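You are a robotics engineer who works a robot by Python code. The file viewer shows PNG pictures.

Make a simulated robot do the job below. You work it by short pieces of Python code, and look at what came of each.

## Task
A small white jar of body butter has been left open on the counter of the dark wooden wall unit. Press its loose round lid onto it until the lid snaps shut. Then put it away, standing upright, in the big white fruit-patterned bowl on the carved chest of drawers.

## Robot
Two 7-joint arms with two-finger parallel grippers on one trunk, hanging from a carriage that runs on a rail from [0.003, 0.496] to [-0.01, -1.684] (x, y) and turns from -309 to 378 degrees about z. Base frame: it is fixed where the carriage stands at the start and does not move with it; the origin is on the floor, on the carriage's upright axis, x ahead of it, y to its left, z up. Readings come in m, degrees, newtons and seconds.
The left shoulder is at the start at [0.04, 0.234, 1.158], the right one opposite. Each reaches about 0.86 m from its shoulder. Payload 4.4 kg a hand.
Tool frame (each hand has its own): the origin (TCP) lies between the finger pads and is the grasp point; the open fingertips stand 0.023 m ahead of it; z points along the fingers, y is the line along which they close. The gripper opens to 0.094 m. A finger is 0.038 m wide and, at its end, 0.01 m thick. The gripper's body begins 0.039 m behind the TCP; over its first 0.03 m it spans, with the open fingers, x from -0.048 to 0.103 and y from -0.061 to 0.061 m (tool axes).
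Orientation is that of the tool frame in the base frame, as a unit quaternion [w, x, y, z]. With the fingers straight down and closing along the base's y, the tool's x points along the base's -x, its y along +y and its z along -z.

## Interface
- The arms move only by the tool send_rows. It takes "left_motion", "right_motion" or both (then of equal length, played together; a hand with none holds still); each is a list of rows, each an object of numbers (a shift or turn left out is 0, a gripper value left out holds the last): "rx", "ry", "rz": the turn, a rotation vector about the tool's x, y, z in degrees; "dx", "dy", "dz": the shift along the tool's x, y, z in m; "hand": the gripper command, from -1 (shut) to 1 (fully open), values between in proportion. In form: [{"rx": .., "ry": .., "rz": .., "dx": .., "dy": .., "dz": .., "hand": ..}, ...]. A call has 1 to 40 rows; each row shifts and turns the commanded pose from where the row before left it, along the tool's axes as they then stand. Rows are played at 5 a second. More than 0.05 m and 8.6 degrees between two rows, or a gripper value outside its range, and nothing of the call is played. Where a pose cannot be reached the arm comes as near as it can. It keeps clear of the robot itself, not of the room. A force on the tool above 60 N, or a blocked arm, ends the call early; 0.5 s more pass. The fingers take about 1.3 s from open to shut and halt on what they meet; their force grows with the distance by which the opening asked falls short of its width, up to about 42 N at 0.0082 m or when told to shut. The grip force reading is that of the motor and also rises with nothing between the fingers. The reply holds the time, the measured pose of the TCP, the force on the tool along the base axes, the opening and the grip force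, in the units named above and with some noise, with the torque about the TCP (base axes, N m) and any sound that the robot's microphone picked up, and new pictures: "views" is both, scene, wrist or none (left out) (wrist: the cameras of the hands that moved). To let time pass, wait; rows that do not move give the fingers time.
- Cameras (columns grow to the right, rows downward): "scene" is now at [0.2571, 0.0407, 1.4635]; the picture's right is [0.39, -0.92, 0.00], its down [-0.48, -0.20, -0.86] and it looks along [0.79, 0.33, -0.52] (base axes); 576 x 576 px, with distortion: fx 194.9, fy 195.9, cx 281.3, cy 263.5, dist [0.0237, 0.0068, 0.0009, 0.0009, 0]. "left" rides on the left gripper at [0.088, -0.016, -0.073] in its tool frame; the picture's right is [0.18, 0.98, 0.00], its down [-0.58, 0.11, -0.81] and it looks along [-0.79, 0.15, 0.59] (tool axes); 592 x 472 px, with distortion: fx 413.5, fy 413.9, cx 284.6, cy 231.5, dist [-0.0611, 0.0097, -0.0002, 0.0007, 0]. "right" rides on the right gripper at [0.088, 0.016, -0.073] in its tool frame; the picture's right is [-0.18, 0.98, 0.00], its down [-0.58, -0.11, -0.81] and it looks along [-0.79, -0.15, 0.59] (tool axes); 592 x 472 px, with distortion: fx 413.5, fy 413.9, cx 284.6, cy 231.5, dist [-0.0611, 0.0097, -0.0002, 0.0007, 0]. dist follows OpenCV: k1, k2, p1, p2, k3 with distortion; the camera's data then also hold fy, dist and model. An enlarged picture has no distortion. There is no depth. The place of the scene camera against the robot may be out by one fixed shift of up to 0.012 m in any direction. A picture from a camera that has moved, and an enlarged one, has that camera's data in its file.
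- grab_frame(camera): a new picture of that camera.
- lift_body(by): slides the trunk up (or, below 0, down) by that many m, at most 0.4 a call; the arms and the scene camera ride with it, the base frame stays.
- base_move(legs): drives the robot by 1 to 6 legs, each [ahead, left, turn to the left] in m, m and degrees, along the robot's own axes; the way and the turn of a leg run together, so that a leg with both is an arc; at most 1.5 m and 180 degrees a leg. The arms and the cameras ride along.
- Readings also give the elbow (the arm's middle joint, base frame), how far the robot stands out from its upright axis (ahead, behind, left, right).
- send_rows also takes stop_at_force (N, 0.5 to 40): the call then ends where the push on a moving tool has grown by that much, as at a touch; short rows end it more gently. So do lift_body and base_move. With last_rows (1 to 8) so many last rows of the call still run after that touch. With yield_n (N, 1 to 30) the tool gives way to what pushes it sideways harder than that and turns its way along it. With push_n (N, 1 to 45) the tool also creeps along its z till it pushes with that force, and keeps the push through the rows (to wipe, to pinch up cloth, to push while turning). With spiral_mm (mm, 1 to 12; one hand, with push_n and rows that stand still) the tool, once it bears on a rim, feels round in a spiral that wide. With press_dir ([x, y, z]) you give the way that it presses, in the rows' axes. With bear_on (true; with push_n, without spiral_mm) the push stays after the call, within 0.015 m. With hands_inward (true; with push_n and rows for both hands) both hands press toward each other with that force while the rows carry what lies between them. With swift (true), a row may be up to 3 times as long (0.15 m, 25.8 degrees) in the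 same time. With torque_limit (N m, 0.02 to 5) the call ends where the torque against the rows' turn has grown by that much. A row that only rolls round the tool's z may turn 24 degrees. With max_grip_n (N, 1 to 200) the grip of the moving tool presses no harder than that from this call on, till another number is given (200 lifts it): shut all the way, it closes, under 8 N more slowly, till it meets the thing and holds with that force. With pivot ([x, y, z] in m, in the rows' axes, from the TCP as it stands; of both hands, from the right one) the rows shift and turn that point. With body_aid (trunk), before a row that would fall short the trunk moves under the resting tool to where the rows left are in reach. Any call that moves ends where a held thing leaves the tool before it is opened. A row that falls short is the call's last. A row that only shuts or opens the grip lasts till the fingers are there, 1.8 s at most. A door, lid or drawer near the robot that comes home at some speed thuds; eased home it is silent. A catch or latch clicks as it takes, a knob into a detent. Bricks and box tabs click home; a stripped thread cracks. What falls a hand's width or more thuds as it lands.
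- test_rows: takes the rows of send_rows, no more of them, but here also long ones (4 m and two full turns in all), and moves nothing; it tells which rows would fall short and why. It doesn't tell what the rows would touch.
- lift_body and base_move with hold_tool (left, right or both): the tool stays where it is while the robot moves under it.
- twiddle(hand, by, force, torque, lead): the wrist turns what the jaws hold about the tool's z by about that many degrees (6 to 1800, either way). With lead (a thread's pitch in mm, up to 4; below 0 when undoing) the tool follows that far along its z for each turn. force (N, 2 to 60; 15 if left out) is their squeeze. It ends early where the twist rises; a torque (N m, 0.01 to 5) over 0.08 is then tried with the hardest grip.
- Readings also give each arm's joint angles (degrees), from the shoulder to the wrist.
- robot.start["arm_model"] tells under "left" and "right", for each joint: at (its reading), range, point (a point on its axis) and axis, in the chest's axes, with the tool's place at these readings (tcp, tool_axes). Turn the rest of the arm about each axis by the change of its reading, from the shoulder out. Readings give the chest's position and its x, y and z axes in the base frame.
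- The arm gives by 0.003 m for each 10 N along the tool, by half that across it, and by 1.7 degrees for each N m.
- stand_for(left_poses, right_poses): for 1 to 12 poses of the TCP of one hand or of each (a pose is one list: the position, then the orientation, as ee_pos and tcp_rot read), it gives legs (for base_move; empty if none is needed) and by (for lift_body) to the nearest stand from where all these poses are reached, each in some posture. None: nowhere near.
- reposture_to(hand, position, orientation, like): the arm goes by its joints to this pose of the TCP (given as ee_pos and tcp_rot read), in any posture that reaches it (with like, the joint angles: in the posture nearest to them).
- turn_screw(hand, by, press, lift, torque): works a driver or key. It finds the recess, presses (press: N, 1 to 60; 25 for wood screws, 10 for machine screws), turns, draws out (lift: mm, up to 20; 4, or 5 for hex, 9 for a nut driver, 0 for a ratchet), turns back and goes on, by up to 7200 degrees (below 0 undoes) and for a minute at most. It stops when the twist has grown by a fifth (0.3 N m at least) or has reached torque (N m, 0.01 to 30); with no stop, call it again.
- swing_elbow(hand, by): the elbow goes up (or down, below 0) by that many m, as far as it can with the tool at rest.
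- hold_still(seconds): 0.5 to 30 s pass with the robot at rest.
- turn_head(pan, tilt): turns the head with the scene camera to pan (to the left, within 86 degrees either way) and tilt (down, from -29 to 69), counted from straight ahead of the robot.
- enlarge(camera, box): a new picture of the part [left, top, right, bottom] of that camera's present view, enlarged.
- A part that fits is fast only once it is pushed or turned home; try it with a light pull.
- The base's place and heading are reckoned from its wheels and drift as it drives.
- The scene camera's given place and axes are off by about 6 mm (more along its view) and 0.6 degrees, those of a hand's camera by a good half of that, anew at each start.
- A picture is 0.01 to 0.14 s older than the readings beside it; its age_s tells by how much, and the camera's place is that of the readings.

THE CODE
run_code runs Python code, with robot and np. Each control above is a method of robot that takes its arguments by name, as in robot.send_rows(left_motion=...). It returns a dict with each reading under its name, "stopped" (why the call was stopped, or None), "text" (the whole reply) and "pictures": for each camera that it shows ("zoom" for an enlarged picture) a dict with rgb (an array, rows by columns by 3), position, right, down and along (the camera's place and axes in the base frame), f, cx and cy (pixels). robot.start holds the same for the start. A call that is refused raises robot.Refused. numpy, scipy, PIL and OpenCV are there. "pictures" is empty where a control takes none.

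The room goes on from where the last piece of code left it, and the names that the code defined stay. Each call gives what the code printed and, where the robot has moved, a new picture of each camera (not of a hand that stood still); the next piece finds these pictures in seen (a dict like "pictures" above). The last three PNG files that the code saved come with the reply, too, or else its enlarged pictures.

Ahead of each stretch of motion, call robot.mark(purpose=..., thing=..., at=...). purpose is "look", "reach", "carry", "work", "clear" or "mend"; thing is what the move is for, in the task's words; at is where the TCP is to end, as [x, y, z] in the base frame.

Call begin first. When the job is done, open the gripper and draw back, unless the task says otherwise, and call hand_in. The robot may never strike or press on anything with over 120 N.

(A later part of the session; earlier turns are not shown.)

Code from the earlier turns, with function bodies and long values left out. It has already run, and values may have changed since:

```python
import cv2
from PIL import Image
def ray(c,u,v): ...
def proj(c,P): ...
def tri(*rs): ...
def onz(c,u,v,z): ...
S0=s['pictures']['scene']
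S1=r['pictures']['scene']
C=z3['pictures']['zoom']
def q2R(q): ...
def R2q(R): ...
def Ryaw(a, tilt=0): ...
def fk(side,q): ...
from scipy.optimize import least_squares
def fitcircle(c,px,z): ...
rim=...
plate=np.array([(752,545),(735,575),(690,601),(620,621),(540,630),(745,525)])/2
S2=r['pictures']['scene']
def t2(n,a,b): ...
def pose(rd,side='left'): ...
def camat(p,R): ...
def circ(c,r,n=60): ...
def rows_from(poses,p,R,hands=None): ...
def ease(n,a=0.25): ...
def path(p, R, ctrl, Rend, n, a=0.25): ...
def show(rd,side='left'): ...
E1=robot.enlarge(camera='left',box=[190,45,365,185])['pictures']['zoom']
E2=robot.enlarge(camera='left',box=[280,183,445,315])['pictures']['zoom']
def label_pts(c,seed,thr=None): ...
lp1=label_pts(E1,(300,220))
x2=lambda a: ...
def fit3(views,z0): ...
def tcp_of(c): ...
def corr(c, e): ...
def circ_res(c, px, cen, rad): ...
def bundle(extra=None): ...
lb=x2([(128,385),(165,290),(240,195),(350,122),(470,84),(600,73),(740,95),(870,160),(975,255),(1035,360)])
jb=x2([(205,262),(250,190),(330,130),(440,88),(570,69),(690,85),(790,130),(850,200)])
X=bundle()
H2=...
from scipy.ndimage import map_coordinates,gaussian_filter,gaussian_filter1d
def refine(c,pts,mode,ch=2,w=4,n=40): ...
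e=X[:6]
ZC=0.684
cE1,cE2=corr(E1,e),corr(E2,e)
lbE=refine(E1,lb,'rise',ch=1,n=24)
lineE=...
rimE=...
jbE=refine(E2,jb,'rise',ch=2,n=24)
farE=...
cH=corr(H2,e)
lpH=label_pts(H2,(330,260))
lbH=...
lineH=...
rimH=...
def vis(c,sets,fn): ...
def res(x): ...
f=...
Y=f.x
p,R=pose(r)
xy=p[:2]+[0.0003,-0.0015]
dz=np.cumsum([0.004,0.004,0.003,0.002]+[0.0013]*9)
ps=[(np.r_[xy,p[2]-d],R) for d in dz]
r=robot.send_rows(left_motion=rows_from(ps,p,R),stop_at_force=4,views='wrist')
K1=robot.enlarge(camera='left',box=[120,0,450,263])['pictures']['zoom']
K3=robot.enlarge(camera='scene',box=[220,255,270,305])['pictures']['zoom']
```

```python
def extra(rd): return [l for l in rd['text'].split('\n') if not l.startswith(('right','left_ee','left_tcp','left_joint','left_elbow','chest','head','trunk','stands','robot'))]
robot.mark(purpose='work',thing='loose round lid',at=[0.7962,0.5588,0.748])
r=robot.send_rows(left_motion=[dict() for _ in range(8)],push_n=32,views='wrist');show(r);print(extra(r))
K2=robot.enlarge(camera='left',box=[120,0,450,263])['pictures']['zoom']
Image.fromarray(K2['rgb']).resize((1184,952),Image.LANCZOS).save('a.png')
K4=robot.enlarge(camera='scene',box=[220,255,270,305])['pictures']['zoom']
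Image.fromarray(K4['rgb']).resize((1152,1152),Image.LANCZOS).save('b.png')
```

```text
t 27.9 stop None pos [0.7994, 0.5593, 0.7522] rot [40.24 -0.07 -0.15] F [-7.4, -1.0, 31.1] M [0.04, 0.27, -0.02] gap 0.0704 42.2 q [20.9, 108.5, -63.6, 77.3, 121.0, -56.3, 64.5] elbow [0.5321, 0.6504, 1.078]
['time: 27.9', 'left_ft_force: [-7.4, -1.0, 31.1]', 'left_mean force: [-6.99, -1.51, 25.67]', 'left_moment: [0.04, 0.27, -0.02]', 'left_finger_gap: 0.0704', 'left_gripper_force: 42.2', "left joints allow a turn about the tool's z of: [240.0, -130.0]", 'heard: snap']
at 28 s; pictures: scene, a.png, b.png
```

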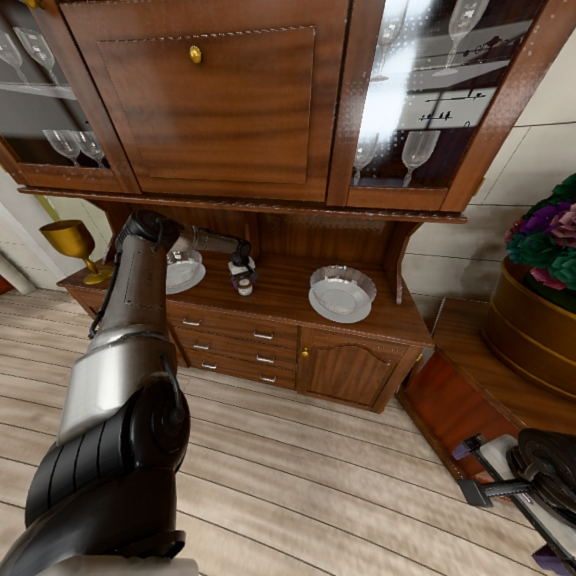

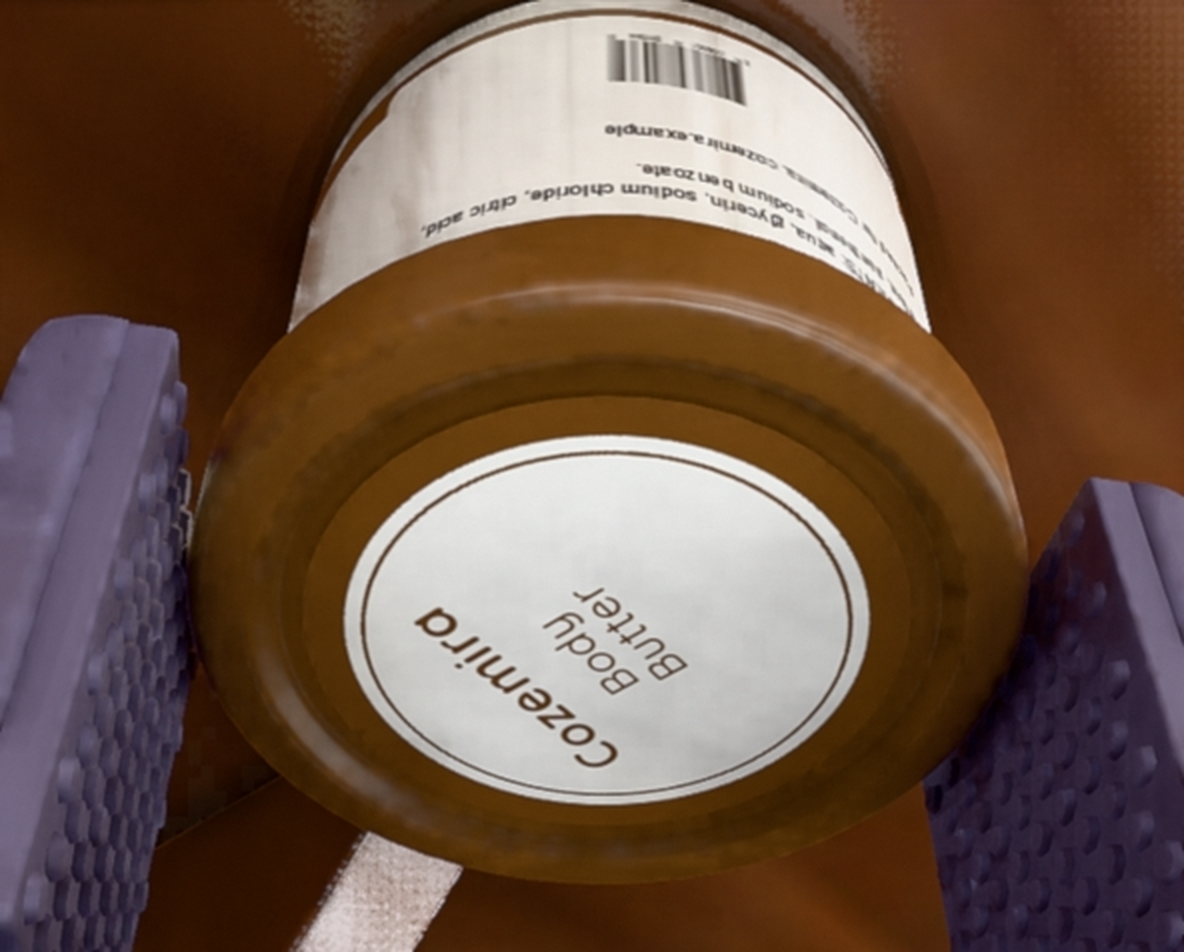

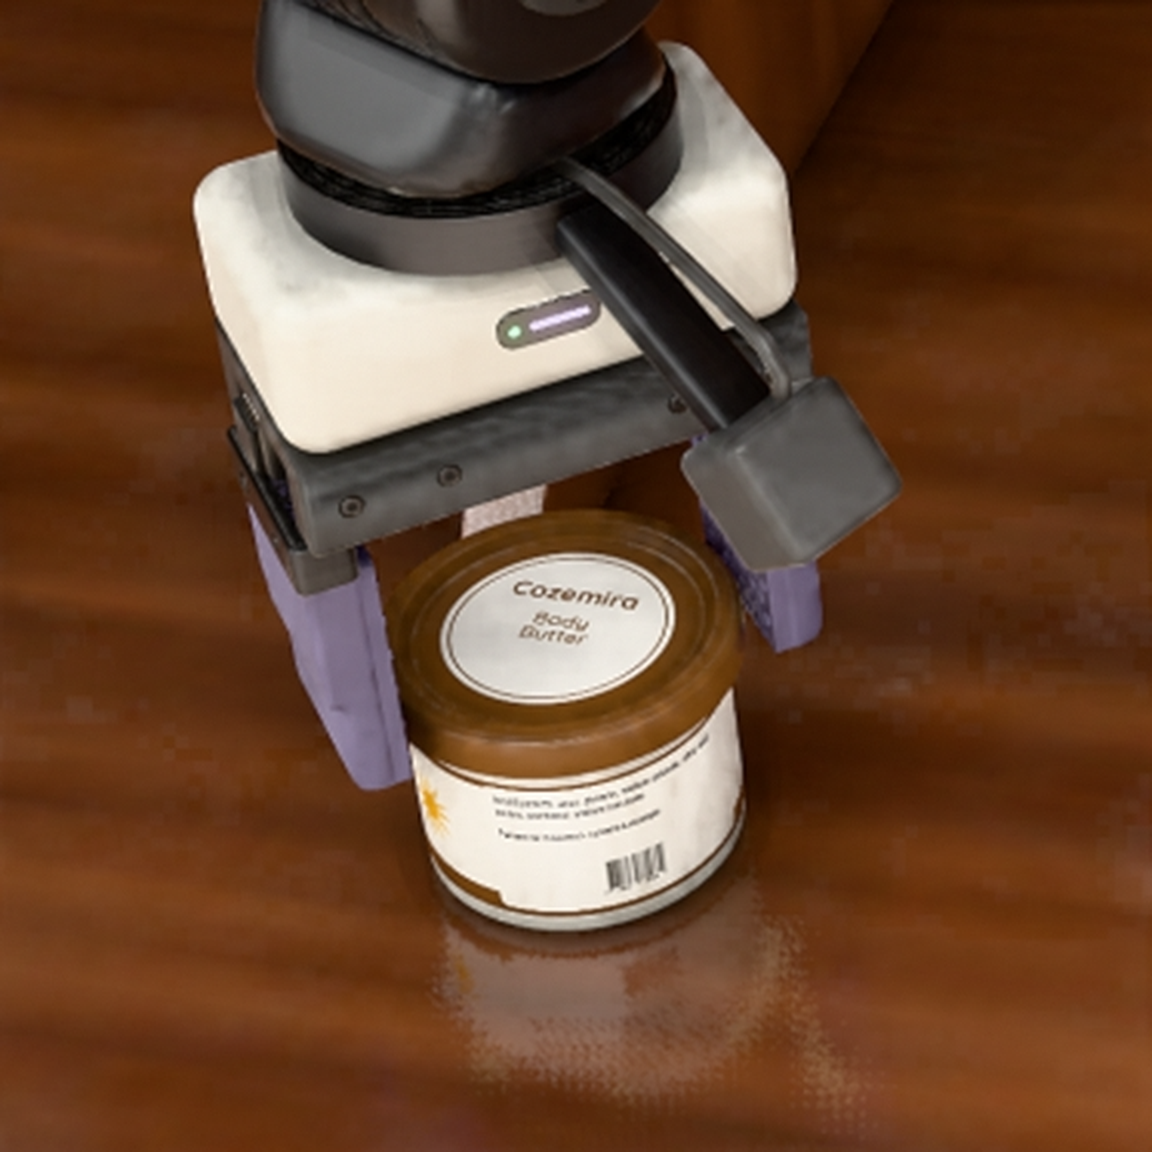

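```python
S4=seen['scene']
Z=robot.enlarge(camera='scene',box=[376,150,576,400])['pictures']['zoom']
Image.fromarray(S4['rgb']).resize((1152,1152),Image.LANCZOS).save('a.png')
# flower ball as a sphere from silhouettes
sil={ 'S1':(S1,[(435,612),(412,555),(372,495),(262,462),(212,449),(130,490),(60,548),(0,625),(12,745),(425,645)]),
      'S2':(S2,[(952,553),(953,585),(985,510),(1040,465),(1120,432)]),
      'S0':(S0,[(940,665),(955,630),(1015,570),(1060,535),(1140,524)])}
def res(x):
    o=[]
    for c,px in sil.values():
        for u,v in px:
            a,d=ray(c,u/2,v/2);w=x[:3]-a;o.append(np.linalg.norm(w-d*(w@d))-x[3])
    return o
f=least_squares(res,[0.85,-0.6,0.95,0.3]);print(f.x,f.fun.round(3))
potS1=np.array([(422,660),(400,712),(350,755),(280,790),(200,806),(140,808)])/2
potS2=np.array([(949,600),(965,630),(1000,668),(1060,712),(1150,762)])/2
print(fit3([(S1,potS1),(S2,potS2)],0.8))
for z in (0.5,0.55,0.6):print(z,onz(S1,486/2,742/2,z),onz(S1,470/2,815/2,z),onz(S2,832/2,728/2,z))
```

```text
[ 0.795  -0.5861  1.0345  0.2693] [ 0.008 -0.017  0.001 -0.     0.023 -0.003 -0.013 -0.005  0.002  0.     0.006 -0.    -0.003  0.001  0.001  0.005 -0.001 -0.005  0.008 -0.007]
(array([ 0.7801, -0.5773,  0.9015,  0.2359]), np.float64(0.007298511408534909))
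0.5 [ 0.5102 -0.7826  0.5   ] [ 0.4832 -0.6072  0.5   ] [ 0.8273 -0.2829  0.5   ]
0.55 [ 0.4932 -0.748   0.55  ] [ 0.4676 -0.5816  0.55  ] [ 0.7936 -0.2549  0.55  ]
0.6 [ 0.4762 -0.7133  0.6   ] [ 0.452  -0.5559  0.6   ] [ 0.7599 -0.227   0.6   ]
at 28 s; pictures: a.png
```

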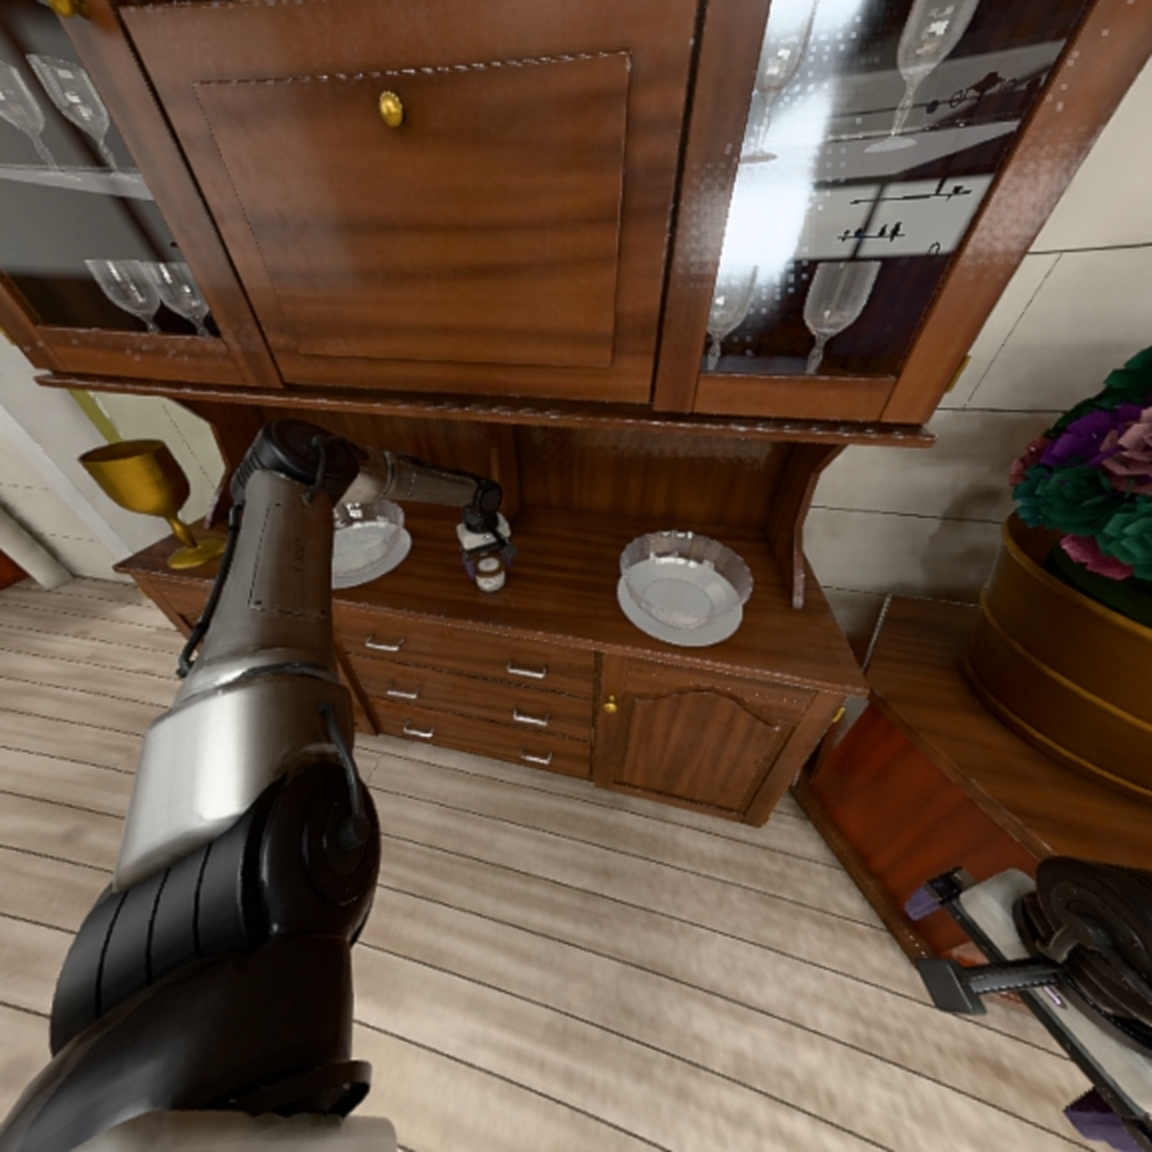

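```python
robot.mark(purpose='carry',thing='small white jar of body butter',at=[0.79,0.557,0.785])
r=robot.send_rows(left_motion=[dict(dz=-0.004),dict(dz=-0.008),dict(dz=-0.011,dx=0.001),dict(dz=-0.008,dx=0.002),dict(dz=-0.003,dx=0.001)],views='both');show(r);print(extra(r))
K5=robot.enlarge(camera='scene',box=[220,250,270,300])['pictures']['zoom']
Image.fromarray(K5['rgb']).resize((1152,1152),Image.LANCZOS).save('b.png')
g=np.array([(538,585),(520,550),(460,527),(380,520),(250,527),(130,555),(500,645),(420,705),(320,740),(220,754)])/2
for z in (0.9,0.93,0.96):print(z,fitcircle(C,g,z))
print(onz(C,310/2,828/2,0.78))
```

```text
t 29.4 stop None pos [0.7949, 0.5575, 0.7707] rot [39.88 -0.07 -0.15] F [0.3, 0.0, -2.9] M [0.0, 0.02, 0.01] gap 0.0704 42.0 q [21.5, 110.8, -62.8, 79.1, 121.1, -57.7, 65.1] elbow [0.5262, 0.6537, 1.0915]
['time: 29.4', 'left_ft_force: [0.3, 0.0, -2.9]', 'left_moment: [0.0, 0.02, 0.01]', 'left_finger_gap: 0.0704', 'left_gripper_force: 42.0', "left joints allow a turn about the tool's z of: [240.0, -130.0]"]
0.9 (array([ 0.9215, -1.3043,  0.1977]), np.float64(0.017160389927711572))
0.93 (array([ 0.8828, -1.2418,  0.1874]), np.float64(0.016265376554586847))
0.96 (array([ 0.844 , -1.1794,  0.1771]), np.float64(0.015370363179373264))
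[ 0.8662 -1.2345  0.78  ]
at 29 s; pictures: scene, left, b.png
```

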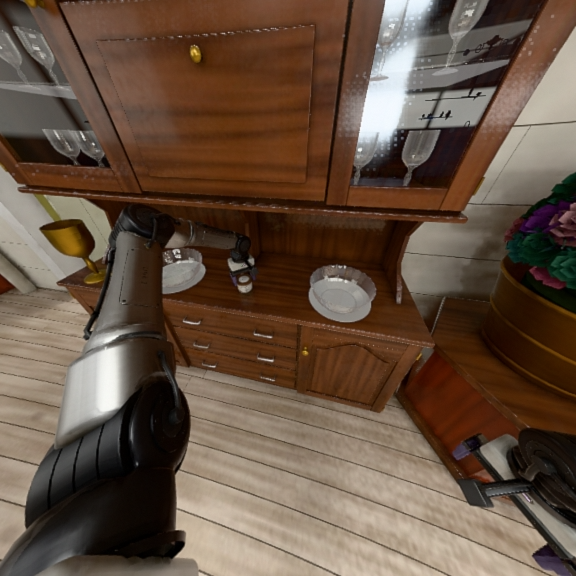

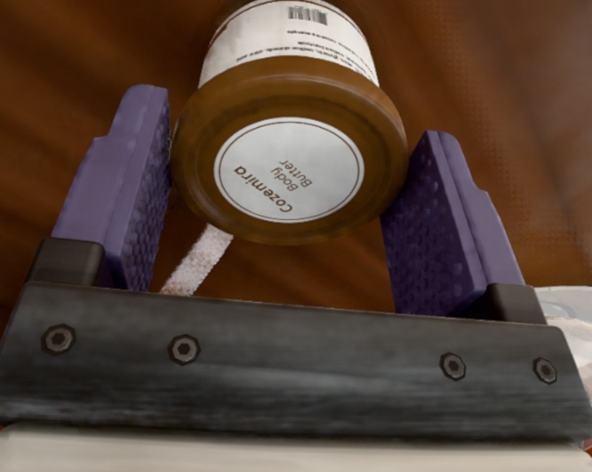

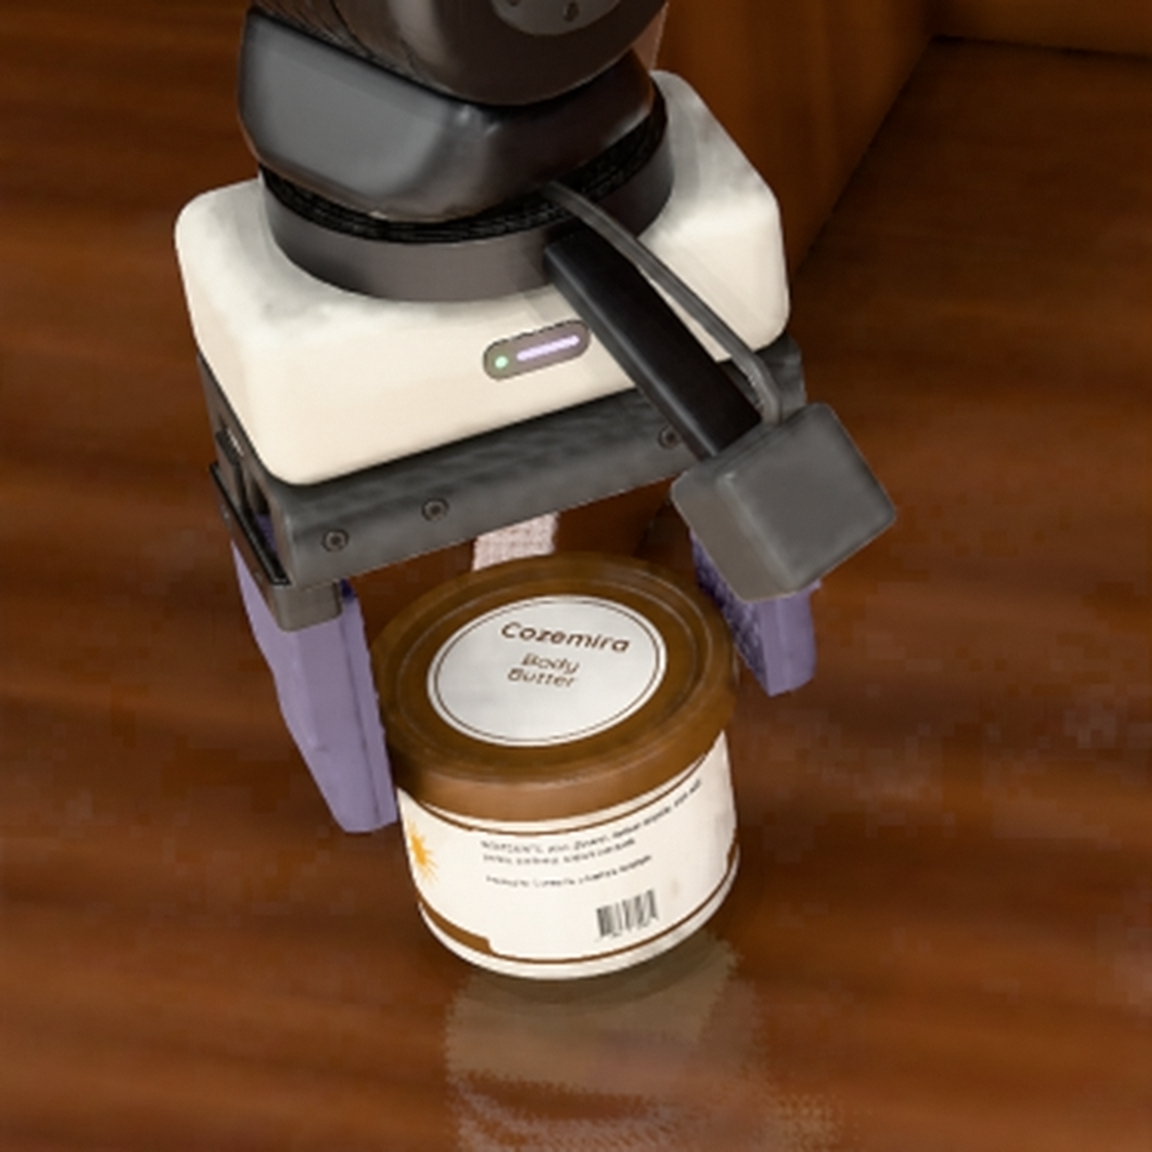

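```python
p,R=pose(r)
P4=np.array([0.595,0.16,0.93])
robot.mark(purpose='carry',thing='small white jar of body butter',at=P4.tolist())
ps=path(p,R,[[0.72,0.54,0.80],[0.60,0.42,0.83],P4],Ryaw(10),18,a=0.3)
print(np.array([a for a,b in ps]))
rows=rows_from(ps,p,R)
print(max(np.linalg.norm([x['dx'],x['dy'],x['dz']]) for x in rows))
t=robot.test_rows(left_motion=rows);print(t['text'])
if t['text'].startswith('every row'):
    r=robot.send_rows(left_motion=rows,views='both');show(r);print(r['stands out'],r['chest position'],extra(r))
```

```text
[[0.7916 0.5567 0.772 ]
 [0.7818 0.5535 0.7757]
 [0.7659 0.5465 0.7815]
 [0.7451 0.5339 0.7892]
 [0.7207 0.514  0.7987]
 [0.6949 0.4864 0.81  ]
 [0.6727 0.4559 0.8216]
 [0.6538 0.4233 0.8334]
 [0.6381 0.3892 0.8456]
 [0.6252 0.3541 0.8582]
 [0.6149 0.3182 0.8711]
 [0.607  0.2819 0.8843]
 [0.6012 0.2453 0.8978]
 [0.5979 0.2146 0.9092]
 [0.5962 0.1907 0.9183]
 [0.5954 0.1736 0.9248]
 [0.5951 0.1634 0.9287]
 [0.595  0.16   0.93  ]]
0.039474279981195105
every row is in reach
t 33.5 stop None pos [0.5952, 0.159, 0.9314] rot [10.33  0.16 -0.45] F [0.7, 0.4, -2.0] M [0.01, 0.04, 0.0] gap 0.0706 41.8 q [-27.0, 132.7, 15.8, 103.7, 125.0, -66.4, 93.0] elbow [0.531, 0.4621, 1.2027]
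[0.618, 0.094, 0.586, 0.3] [0.0019, 0.3702, 0.9858] ['time: 33.5', 'left_ft_force: [0.7, 0.4, -2.0]', 'left_moment: [0.01, 0.04, 0.0]', 'left_finger_gap: 0.0706', 'left_gripper_force: 41.8', "left joints allow a turn about the tool's z of: [270.0, -90.0]"]
at 34 s; pictures: scene, left
```

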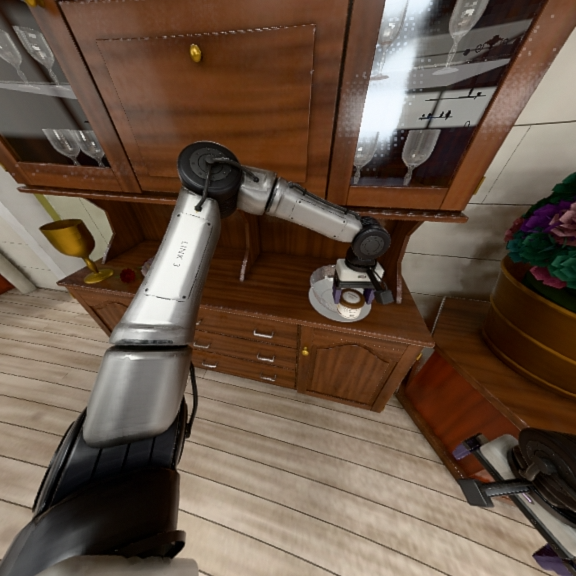

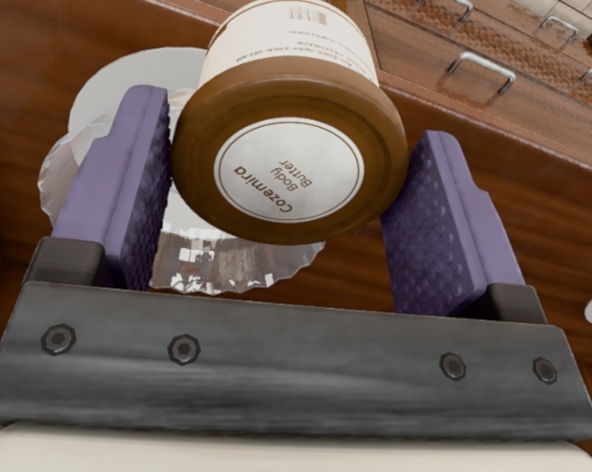

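```python
def leg(h,dist,turn):
    az=np.degrees(np.arctan2(-2.18,-0.013));a=np.radians(az-(h+turn/2));th=np.radians(turn)/2
    k=1 if turn==0 else th/np.sin(th)
    return [float(dist*k*np.cos(a)),float(dist*k*np.sin(a)),float(turn)]
legs=[leg(-60,0.35,-60),leg(-120,1.10,0),leg(-120,0.595,25)];print(legs)
robot.mark(purpose='carry',thing='small white jar of body butter',at=[0.36,-2.19,0.93])
r=robot.base_move(legs=legs);print(r['text'])
S5=r['pictures']['scene']
Image.fromarray(S5['rgb']).resize((1152,1152),Image.LANCZOS).save('c.png')
```

```text
[[0.36651262620271097, -0.0021856257525850148, -60.0], [0.9558907646216964, 0.5443095131549225, 0.0], [0.5730535124865375, 0.1769331133054873, 25.0]]
time: 112.4
left_ee_pos: [0.3489, -2.1973, 0.9304]
left_tcp_rot: [-0.002, 0.22, 0.975, -0.004]
left_ft_force: [0.3, -0.5, -1.7]
left_moment: [0.02, 0.01, 0.0]
left_finger_gap: 0.0707
left_gripper_force: 41.8
left_joint angles: [-27.0, 132.6, 15.7, 103.7, 125.0, -66.4, 93.0]
left_elbow: [0.4754, -1.9146, 1.205]
right_ee_pos: [-0.0064, -2.2505, 0.7575]
right_tcp_rot: [0.0, 0.743, 0.669, 0.0]
right_ft_force: [0.0, 0.1, 0.8]
right_moment: [0.0, 0.01, 0.0]
right_finger_gap: 0.0937
right_gripper_force: 0.0
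right_joint angles: [84.6, 3.3, -93.1, 70.3, -94.0, 85.0, -112.7]
right_elbow: [-0.2752, -2.0705, 0.9483]
trunk travel left (down, up): [-0.203, 0.567]
robot x, y, heading: [-0.0079, -1.6798, -95.9]
stands out: [0.619, 0.094, 0.586, 0.3]
chest position: [-0.0093, -1.6807, 0.9849]
chest axes: [[-0.1036, -0.9946, 0.0007], [0.9946, -0.1036, 0.0002], [-0.0001, 0.0008, 1.0]]
head pan, tilt: [72.1, 34.9]
at 112 s; pictures: scene, right, left, c.png
```

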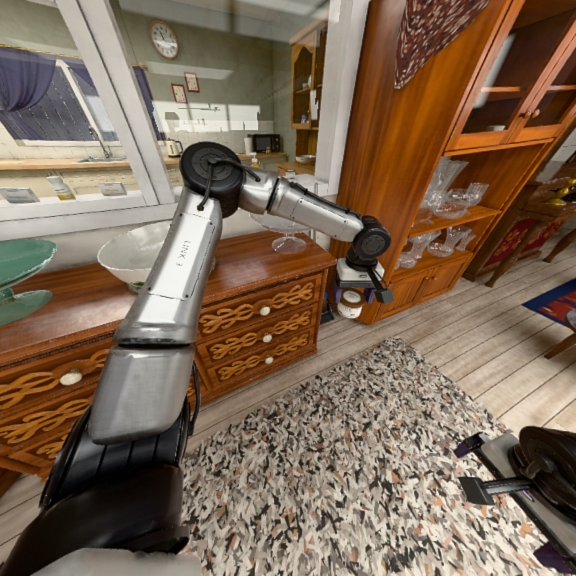

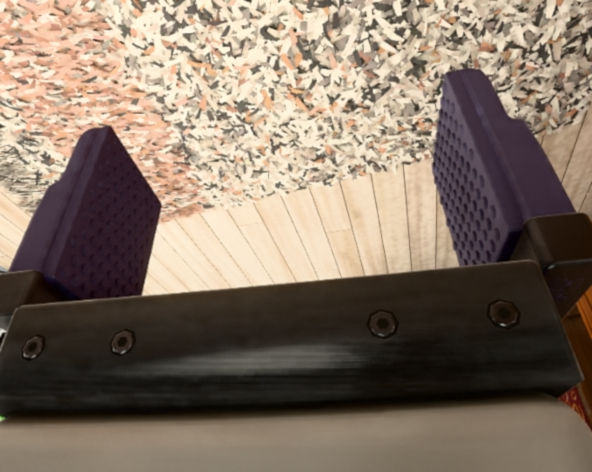

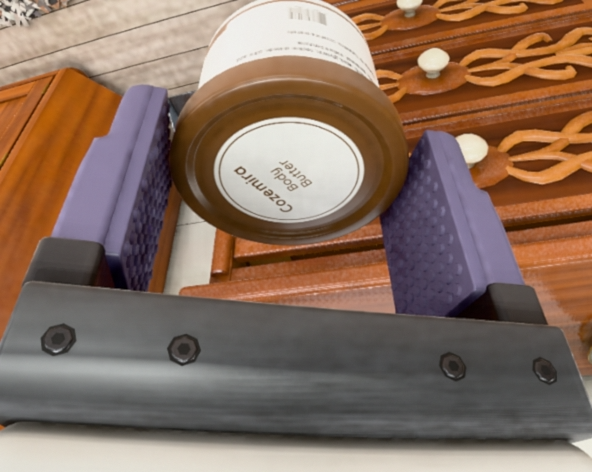

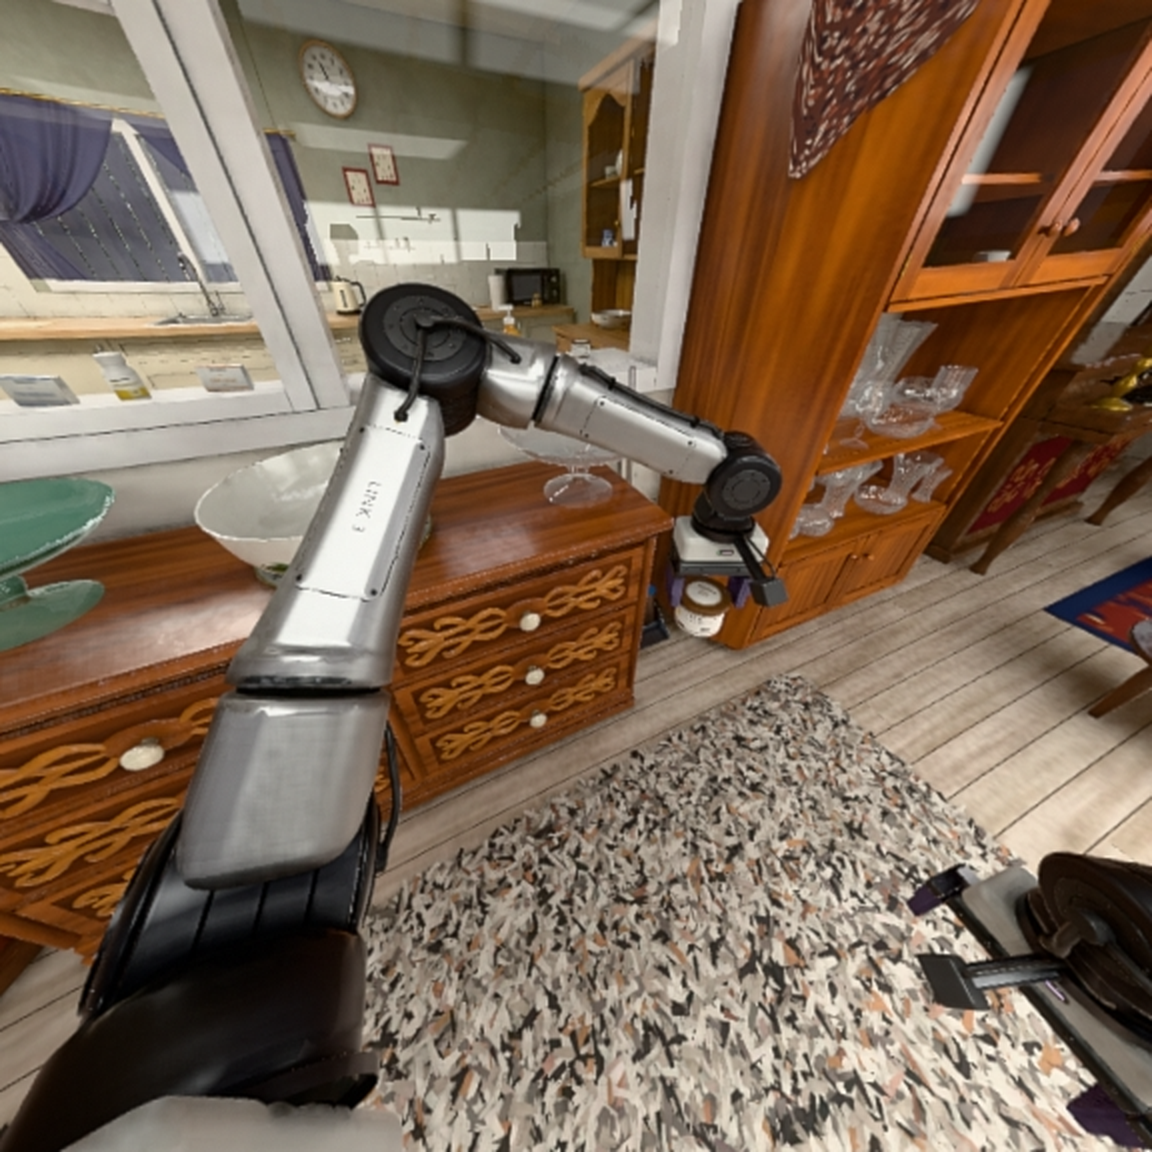

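```python
M1=robot.enlarge(camera='scene',box=[85,195,235,345])['pictures']['zoom']
Image.fromarray(M1['rgb']).resize((1152,1152),Image.LANCZOS).save('a.png')
rim5=np.array([(194,513),(205,494),(240,471),(290,453),(335,442),(205,528),(240,537),(300,538)])/2
print(fit3([(S5,rim5),(C,rim)],0.9))
print('corner',tri(ray(S5,672/2,524/2),ray(C,955/2,367/2)))
print('knob1',tri(ray(S5,140/2,757/2),ray(C,700/2,957/2)))
print('knob2',tri(ray(S5,531/2,621/2),ray(C,897/2,616/2)))
print('glass stand foot',tri(ray(S5,578/2,490/2),ray(C,745/2,388/2)))
print('green foot',tri(ray(S5,20/2,613/2),ray(C,305/2,830/2)))
print(S5['position'])
```

```text
(array([ 0.8813, -1.7396,  0.9185,  0.2001]), np.float64(0.005324925426892777))
corner (array([ 0.6527, -2.4188,  0.7698]), [np.float64(0.0001834904802705816), np.float64(0.0001834904802710192)])
knob1 (array([ 0.6478, -1.3868,  0.6027]), [np.float64(7.129383793545091e-05), np.float64(7.129383793577548e-05)])
knob2 (array([ 0.6475, -2.0597,  0.6038]), [np.float64(0.0029444564334268), np.float64(0.0029444564334267114)])
glass stand foot (array([ 0.871 , -2.2806,  0.7763]), [np.float64(0.0020487932504976033), np.float64(0.002048793250498002)])
green foot (array([ 0.8786, -1.2469,  0.7717]), [np.float64(0.0015487168299242373), np.float64(0.0015487168299244743)])
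[ 0.068  -1.8807  1.2853]
at 112 s; pictures: a.png
```

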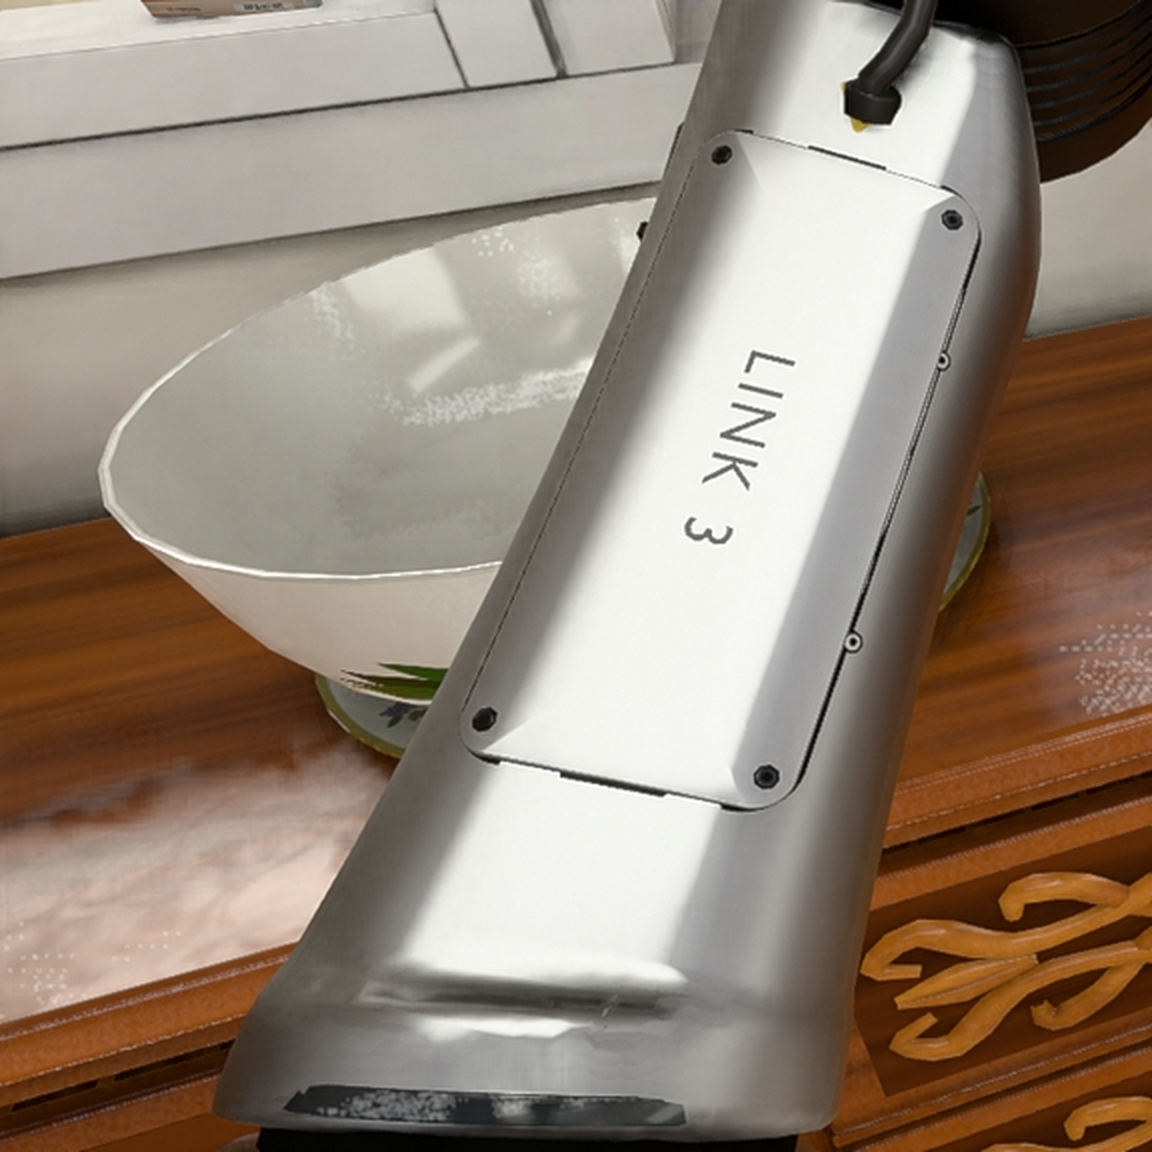

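```python
p,R=pose(r)
P5=np.array([0.745,-1.87,1.045])
robot.mark(purpose='carry',thing='small white jar of body butter',at=P5.tolist())
ps=path(p,R,[[0.48,-2.08,1.02],[0.62,-1.97,1.055],P5],Ryaw(-22),19,a=0.3)
rows=rows_from(ps,p,R)
print(max(np.linalg.norm([x['dx'],x['dy'],x['dz']]) for x in rows))
ps2=path(P5,Ryaw(-22),[[0.85,-1.76,1.03],[0.872,-1.742,0.98],[0.872,-1.742,0.855]],Ryaw(-10),14)
t=robot.test_rows(left_motion=rows+rows_from(ps2,P5,Ryaw(-22)));print(t['text'])
if t['text'].startswith('every row'):
    r=robot.send_rows(left_motion=rows,views='both');show(r);print(extra(r))
    M2=robot.enlarge(camera='scene',box=[85,195,235,345])['pictures']['zoom']
    Image.fromarray(M2['rgb']).resize((1152,1152),Image.LANCZOS).save('a.png')
    N2=robot.grab_frame(camera='left')['pictures']['left']
    Image.fromarray(N2['rgb']).resize((1184,944),Image.LANCZOS).save('b.png')
```

```text
0.04000939042209437
every row is in reach
t 116.5 stop None pos [0.7443, -1.8703, 1.0464] rot [-22.15   0.2    0.43] F [0.3, 0.3, -1.9] M [0.02, -0.04, 0.04] gap 0.0707 42.0 q [49.3, 128.9, -51.1, 77.9, 112.7, -99.8, 33.3] elbow [0.5406, -1.6227, 1.1443]
['time: 116.5', 'left_ft_force: [0.3, 0.3, -1.9]', 'left_moment: [0.02, -0.04, 0.04]', 'left_finger_gap: 0.0707', 'left_gripper_force: 42.0', "left joints allow a turn about the tool's z of: [210.0, -160.0]"]
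at 117 s; pictures: scene, left, a.png, b.png
```

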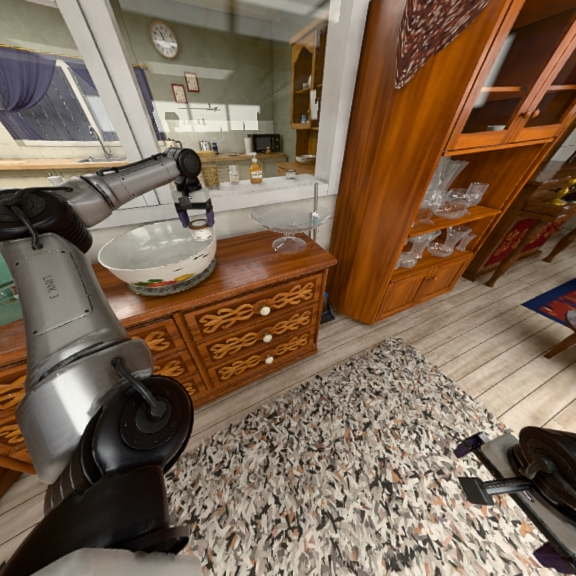

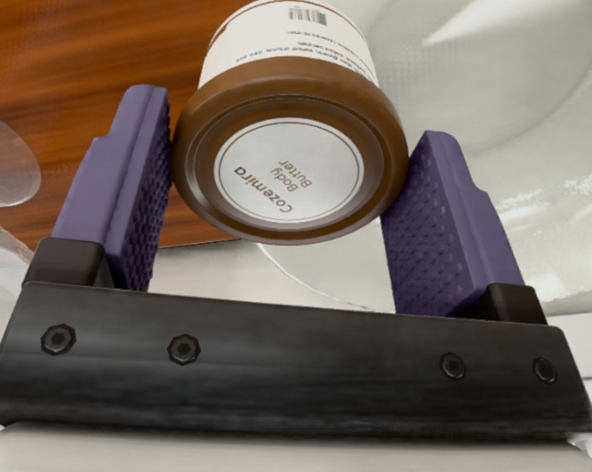

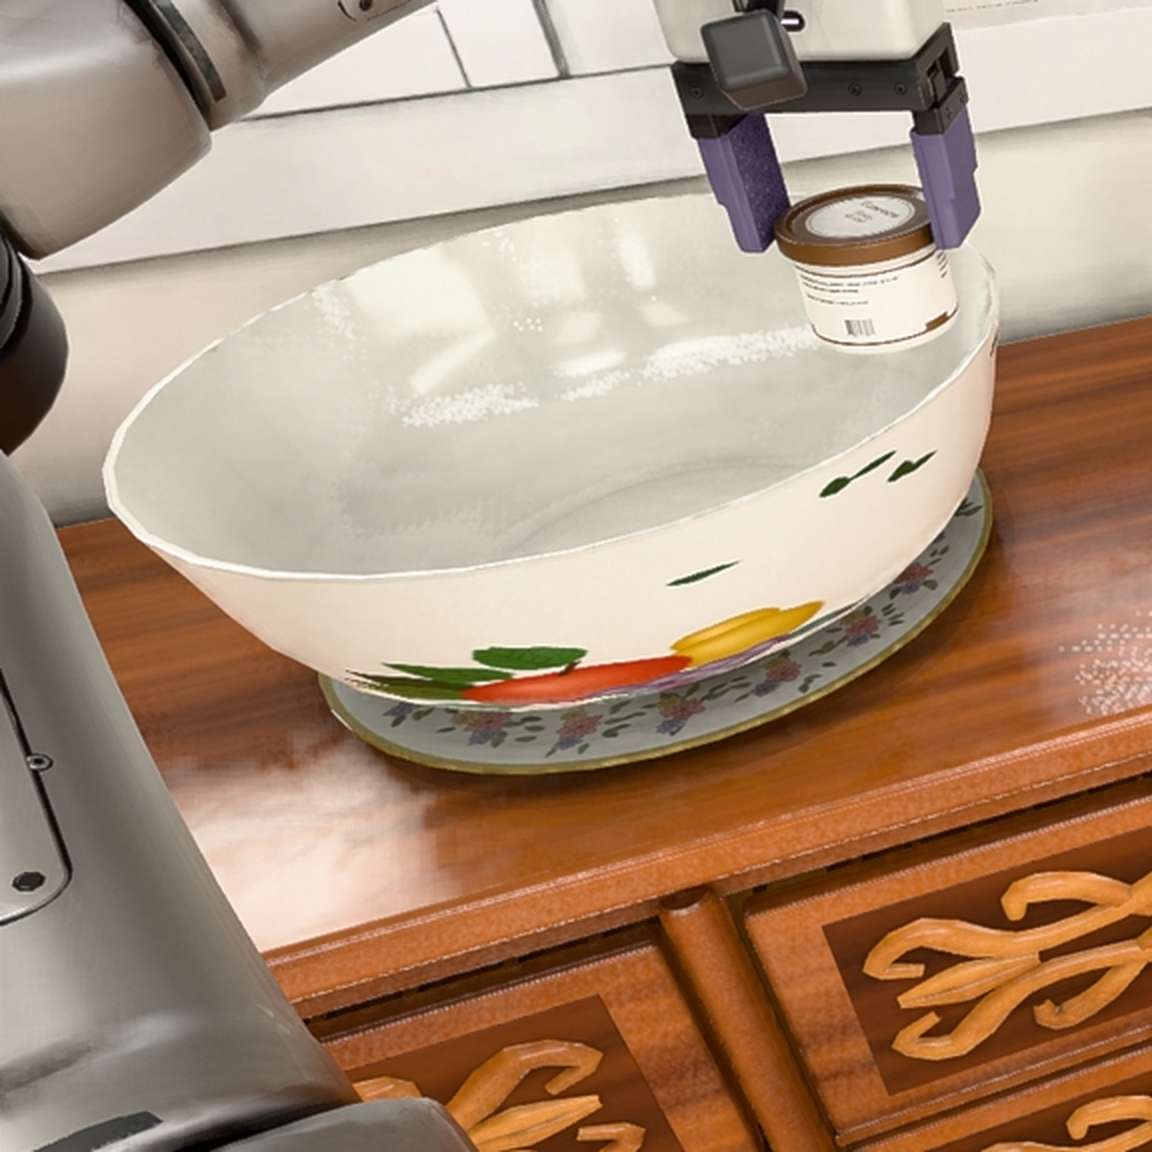

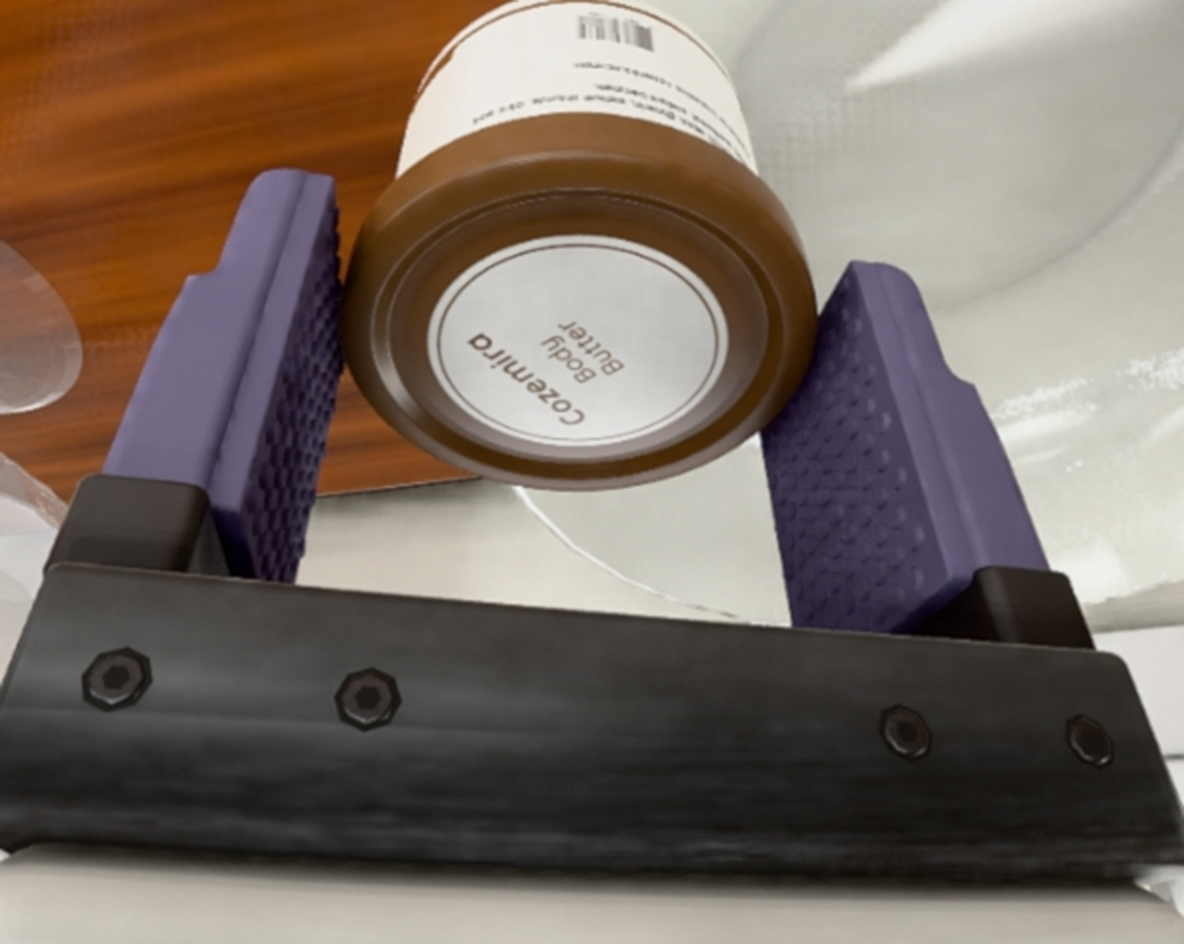

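```python
cN=corr(N2,e)
flo=x2([(768,12),(740,65),(738,125),(975,299),(1060,258),(1130,200),(1178,135)])
floS=x2([(500,552),(560,515),(640,480),(720,463),(790,462)])
rimS=x2([(105,470),(135,410),(240,322),(360,266),(480,224),(600,203),(700,196),(985,265),(998,310),(975,365),(890,428),(780,487),(660,527),(520,562),(400,577),(290,578),(190,562),(125,520)])
rimN=x2([(520,492),(560,535),(630,583),(740,618),(1110,631),(1180,623)])
print('rim',fit3([(M2,rimS),(C,rim)],0.92),fit3([(M2,rimS),(cN,rimN)],0.92))
for z in (0.78,0.79,0.80,0.81,0.82):print(z,fitcircle(cN,flo,z))
print('floor',fit3([(cN,flo),(M2,floS)],0.8))
print('lid seen by scene',tri(ray(M2,861/2,214/2),ray(cN,289,172)),np.array(r['left_ee_pos'])-[0,0,0.0145])
pl=x2([(320,690),(360,742),(440,769),(560,772),(700,745),(830,690),(930,620),(985,545),(988,490)])
print('plate',fit3([(M2,pl),(C,plate)],0.79))
```

```text
rim (array([ 0.8803, -1.7338,  0.9206,  0.1995]), np.float64(0.004937215643813701)) (array([ 0.8385, -1.7365,  0.9532,  0.1976]), np.float64(0.034944900766087805))
0.78 (array([ 0.8973, -1.7222,  0.1065]), np.float64(0.006466245376891749))
0.79 (array([ 0.8902, -1.7261,  0.1034]), np.float64(0.0062739883215203185))
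0.8 (array([ 0.883 , -1.73  ,  0.1002]), np.float64(0.006081731268726062))
0.81 (array([ 0.8758, -1.7339,  0.097 ]), np.float64(0.005889474211852264))
0.82 (array([ 0.8687, -1.7378,  0.0939]), np.float64(0.005697217157832196))
floor (array([ 0.9211, -1.7218,  0.7572,  0.1124]), np.float64(0.007871470676791364))
lid seen by scene (array([ 0.7603, -1.8744,  1.014 ]), [np.float64(0.0022104651907415584), np.float64(0.0022104651907419014)]) [ 0.7443 -1.8703  1.0319]
plate (array([ 0.8796, -1.7344,  0.7856,  0.1713]), np.float64(0.00306996288453864))
at 117 s; pictures: none, as the robot has not moved
```

```python
p,R=pose(r)
P6=np.array([0.868,-1.735,0.905])
robot.mark(purpose='carry',thing='small white jar of body butter',at=[0.868,-1.735,0.873])
Rg=Ryaw(-10)
ps=path(p,R,[[0.83,-1.775,1.04],[0.868,-1.735,1.0],P6],Rg,13,a=0.35)
rows=rows_from(ps,p,R)
t=robot.test_rows(left_motion=rows+[dict(dz=0.05)]);print(t['text'])
if t['text'].startswith('every row'):
    r=robot.send_rows(left_motion=rows,views='both');show(r);print(extra(r))
    M3=robot.enlarge(camera='scene',box=[85,175,235,325])['pictures']['zoom']
    Image.fromarray(M3['rgb']).resize((1152,1152),Image.LANCZOS).save('a.png')
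```

```text
every row is in reach
t 119.5 stop None pos [0.8681, -1.7366, 0.9041] rot [-9.98 -0.25 -0.21] F [0.7, 0.5, -2.0] M [0.01, -0.01, 0.02] gap 0.0707 42.3 q [67.3, 123.3, -80.7, 53.5, 105.9, -89.2, 17.1] elbow [0.5637, -1.614, 1.0597]
['time: 119.5', 'left_ft_force: [0.7, 0.5, -2.0]', 'left_moment: [0.01, -0.01, 0.02]', 'left_finger_gap: 0.0707', 'left_gripper_force: 42.3', "left joints allow a turn about the tool's z of: [190.0, -160.0]"]
at 120 s; pictures: scene, left, a.png
```

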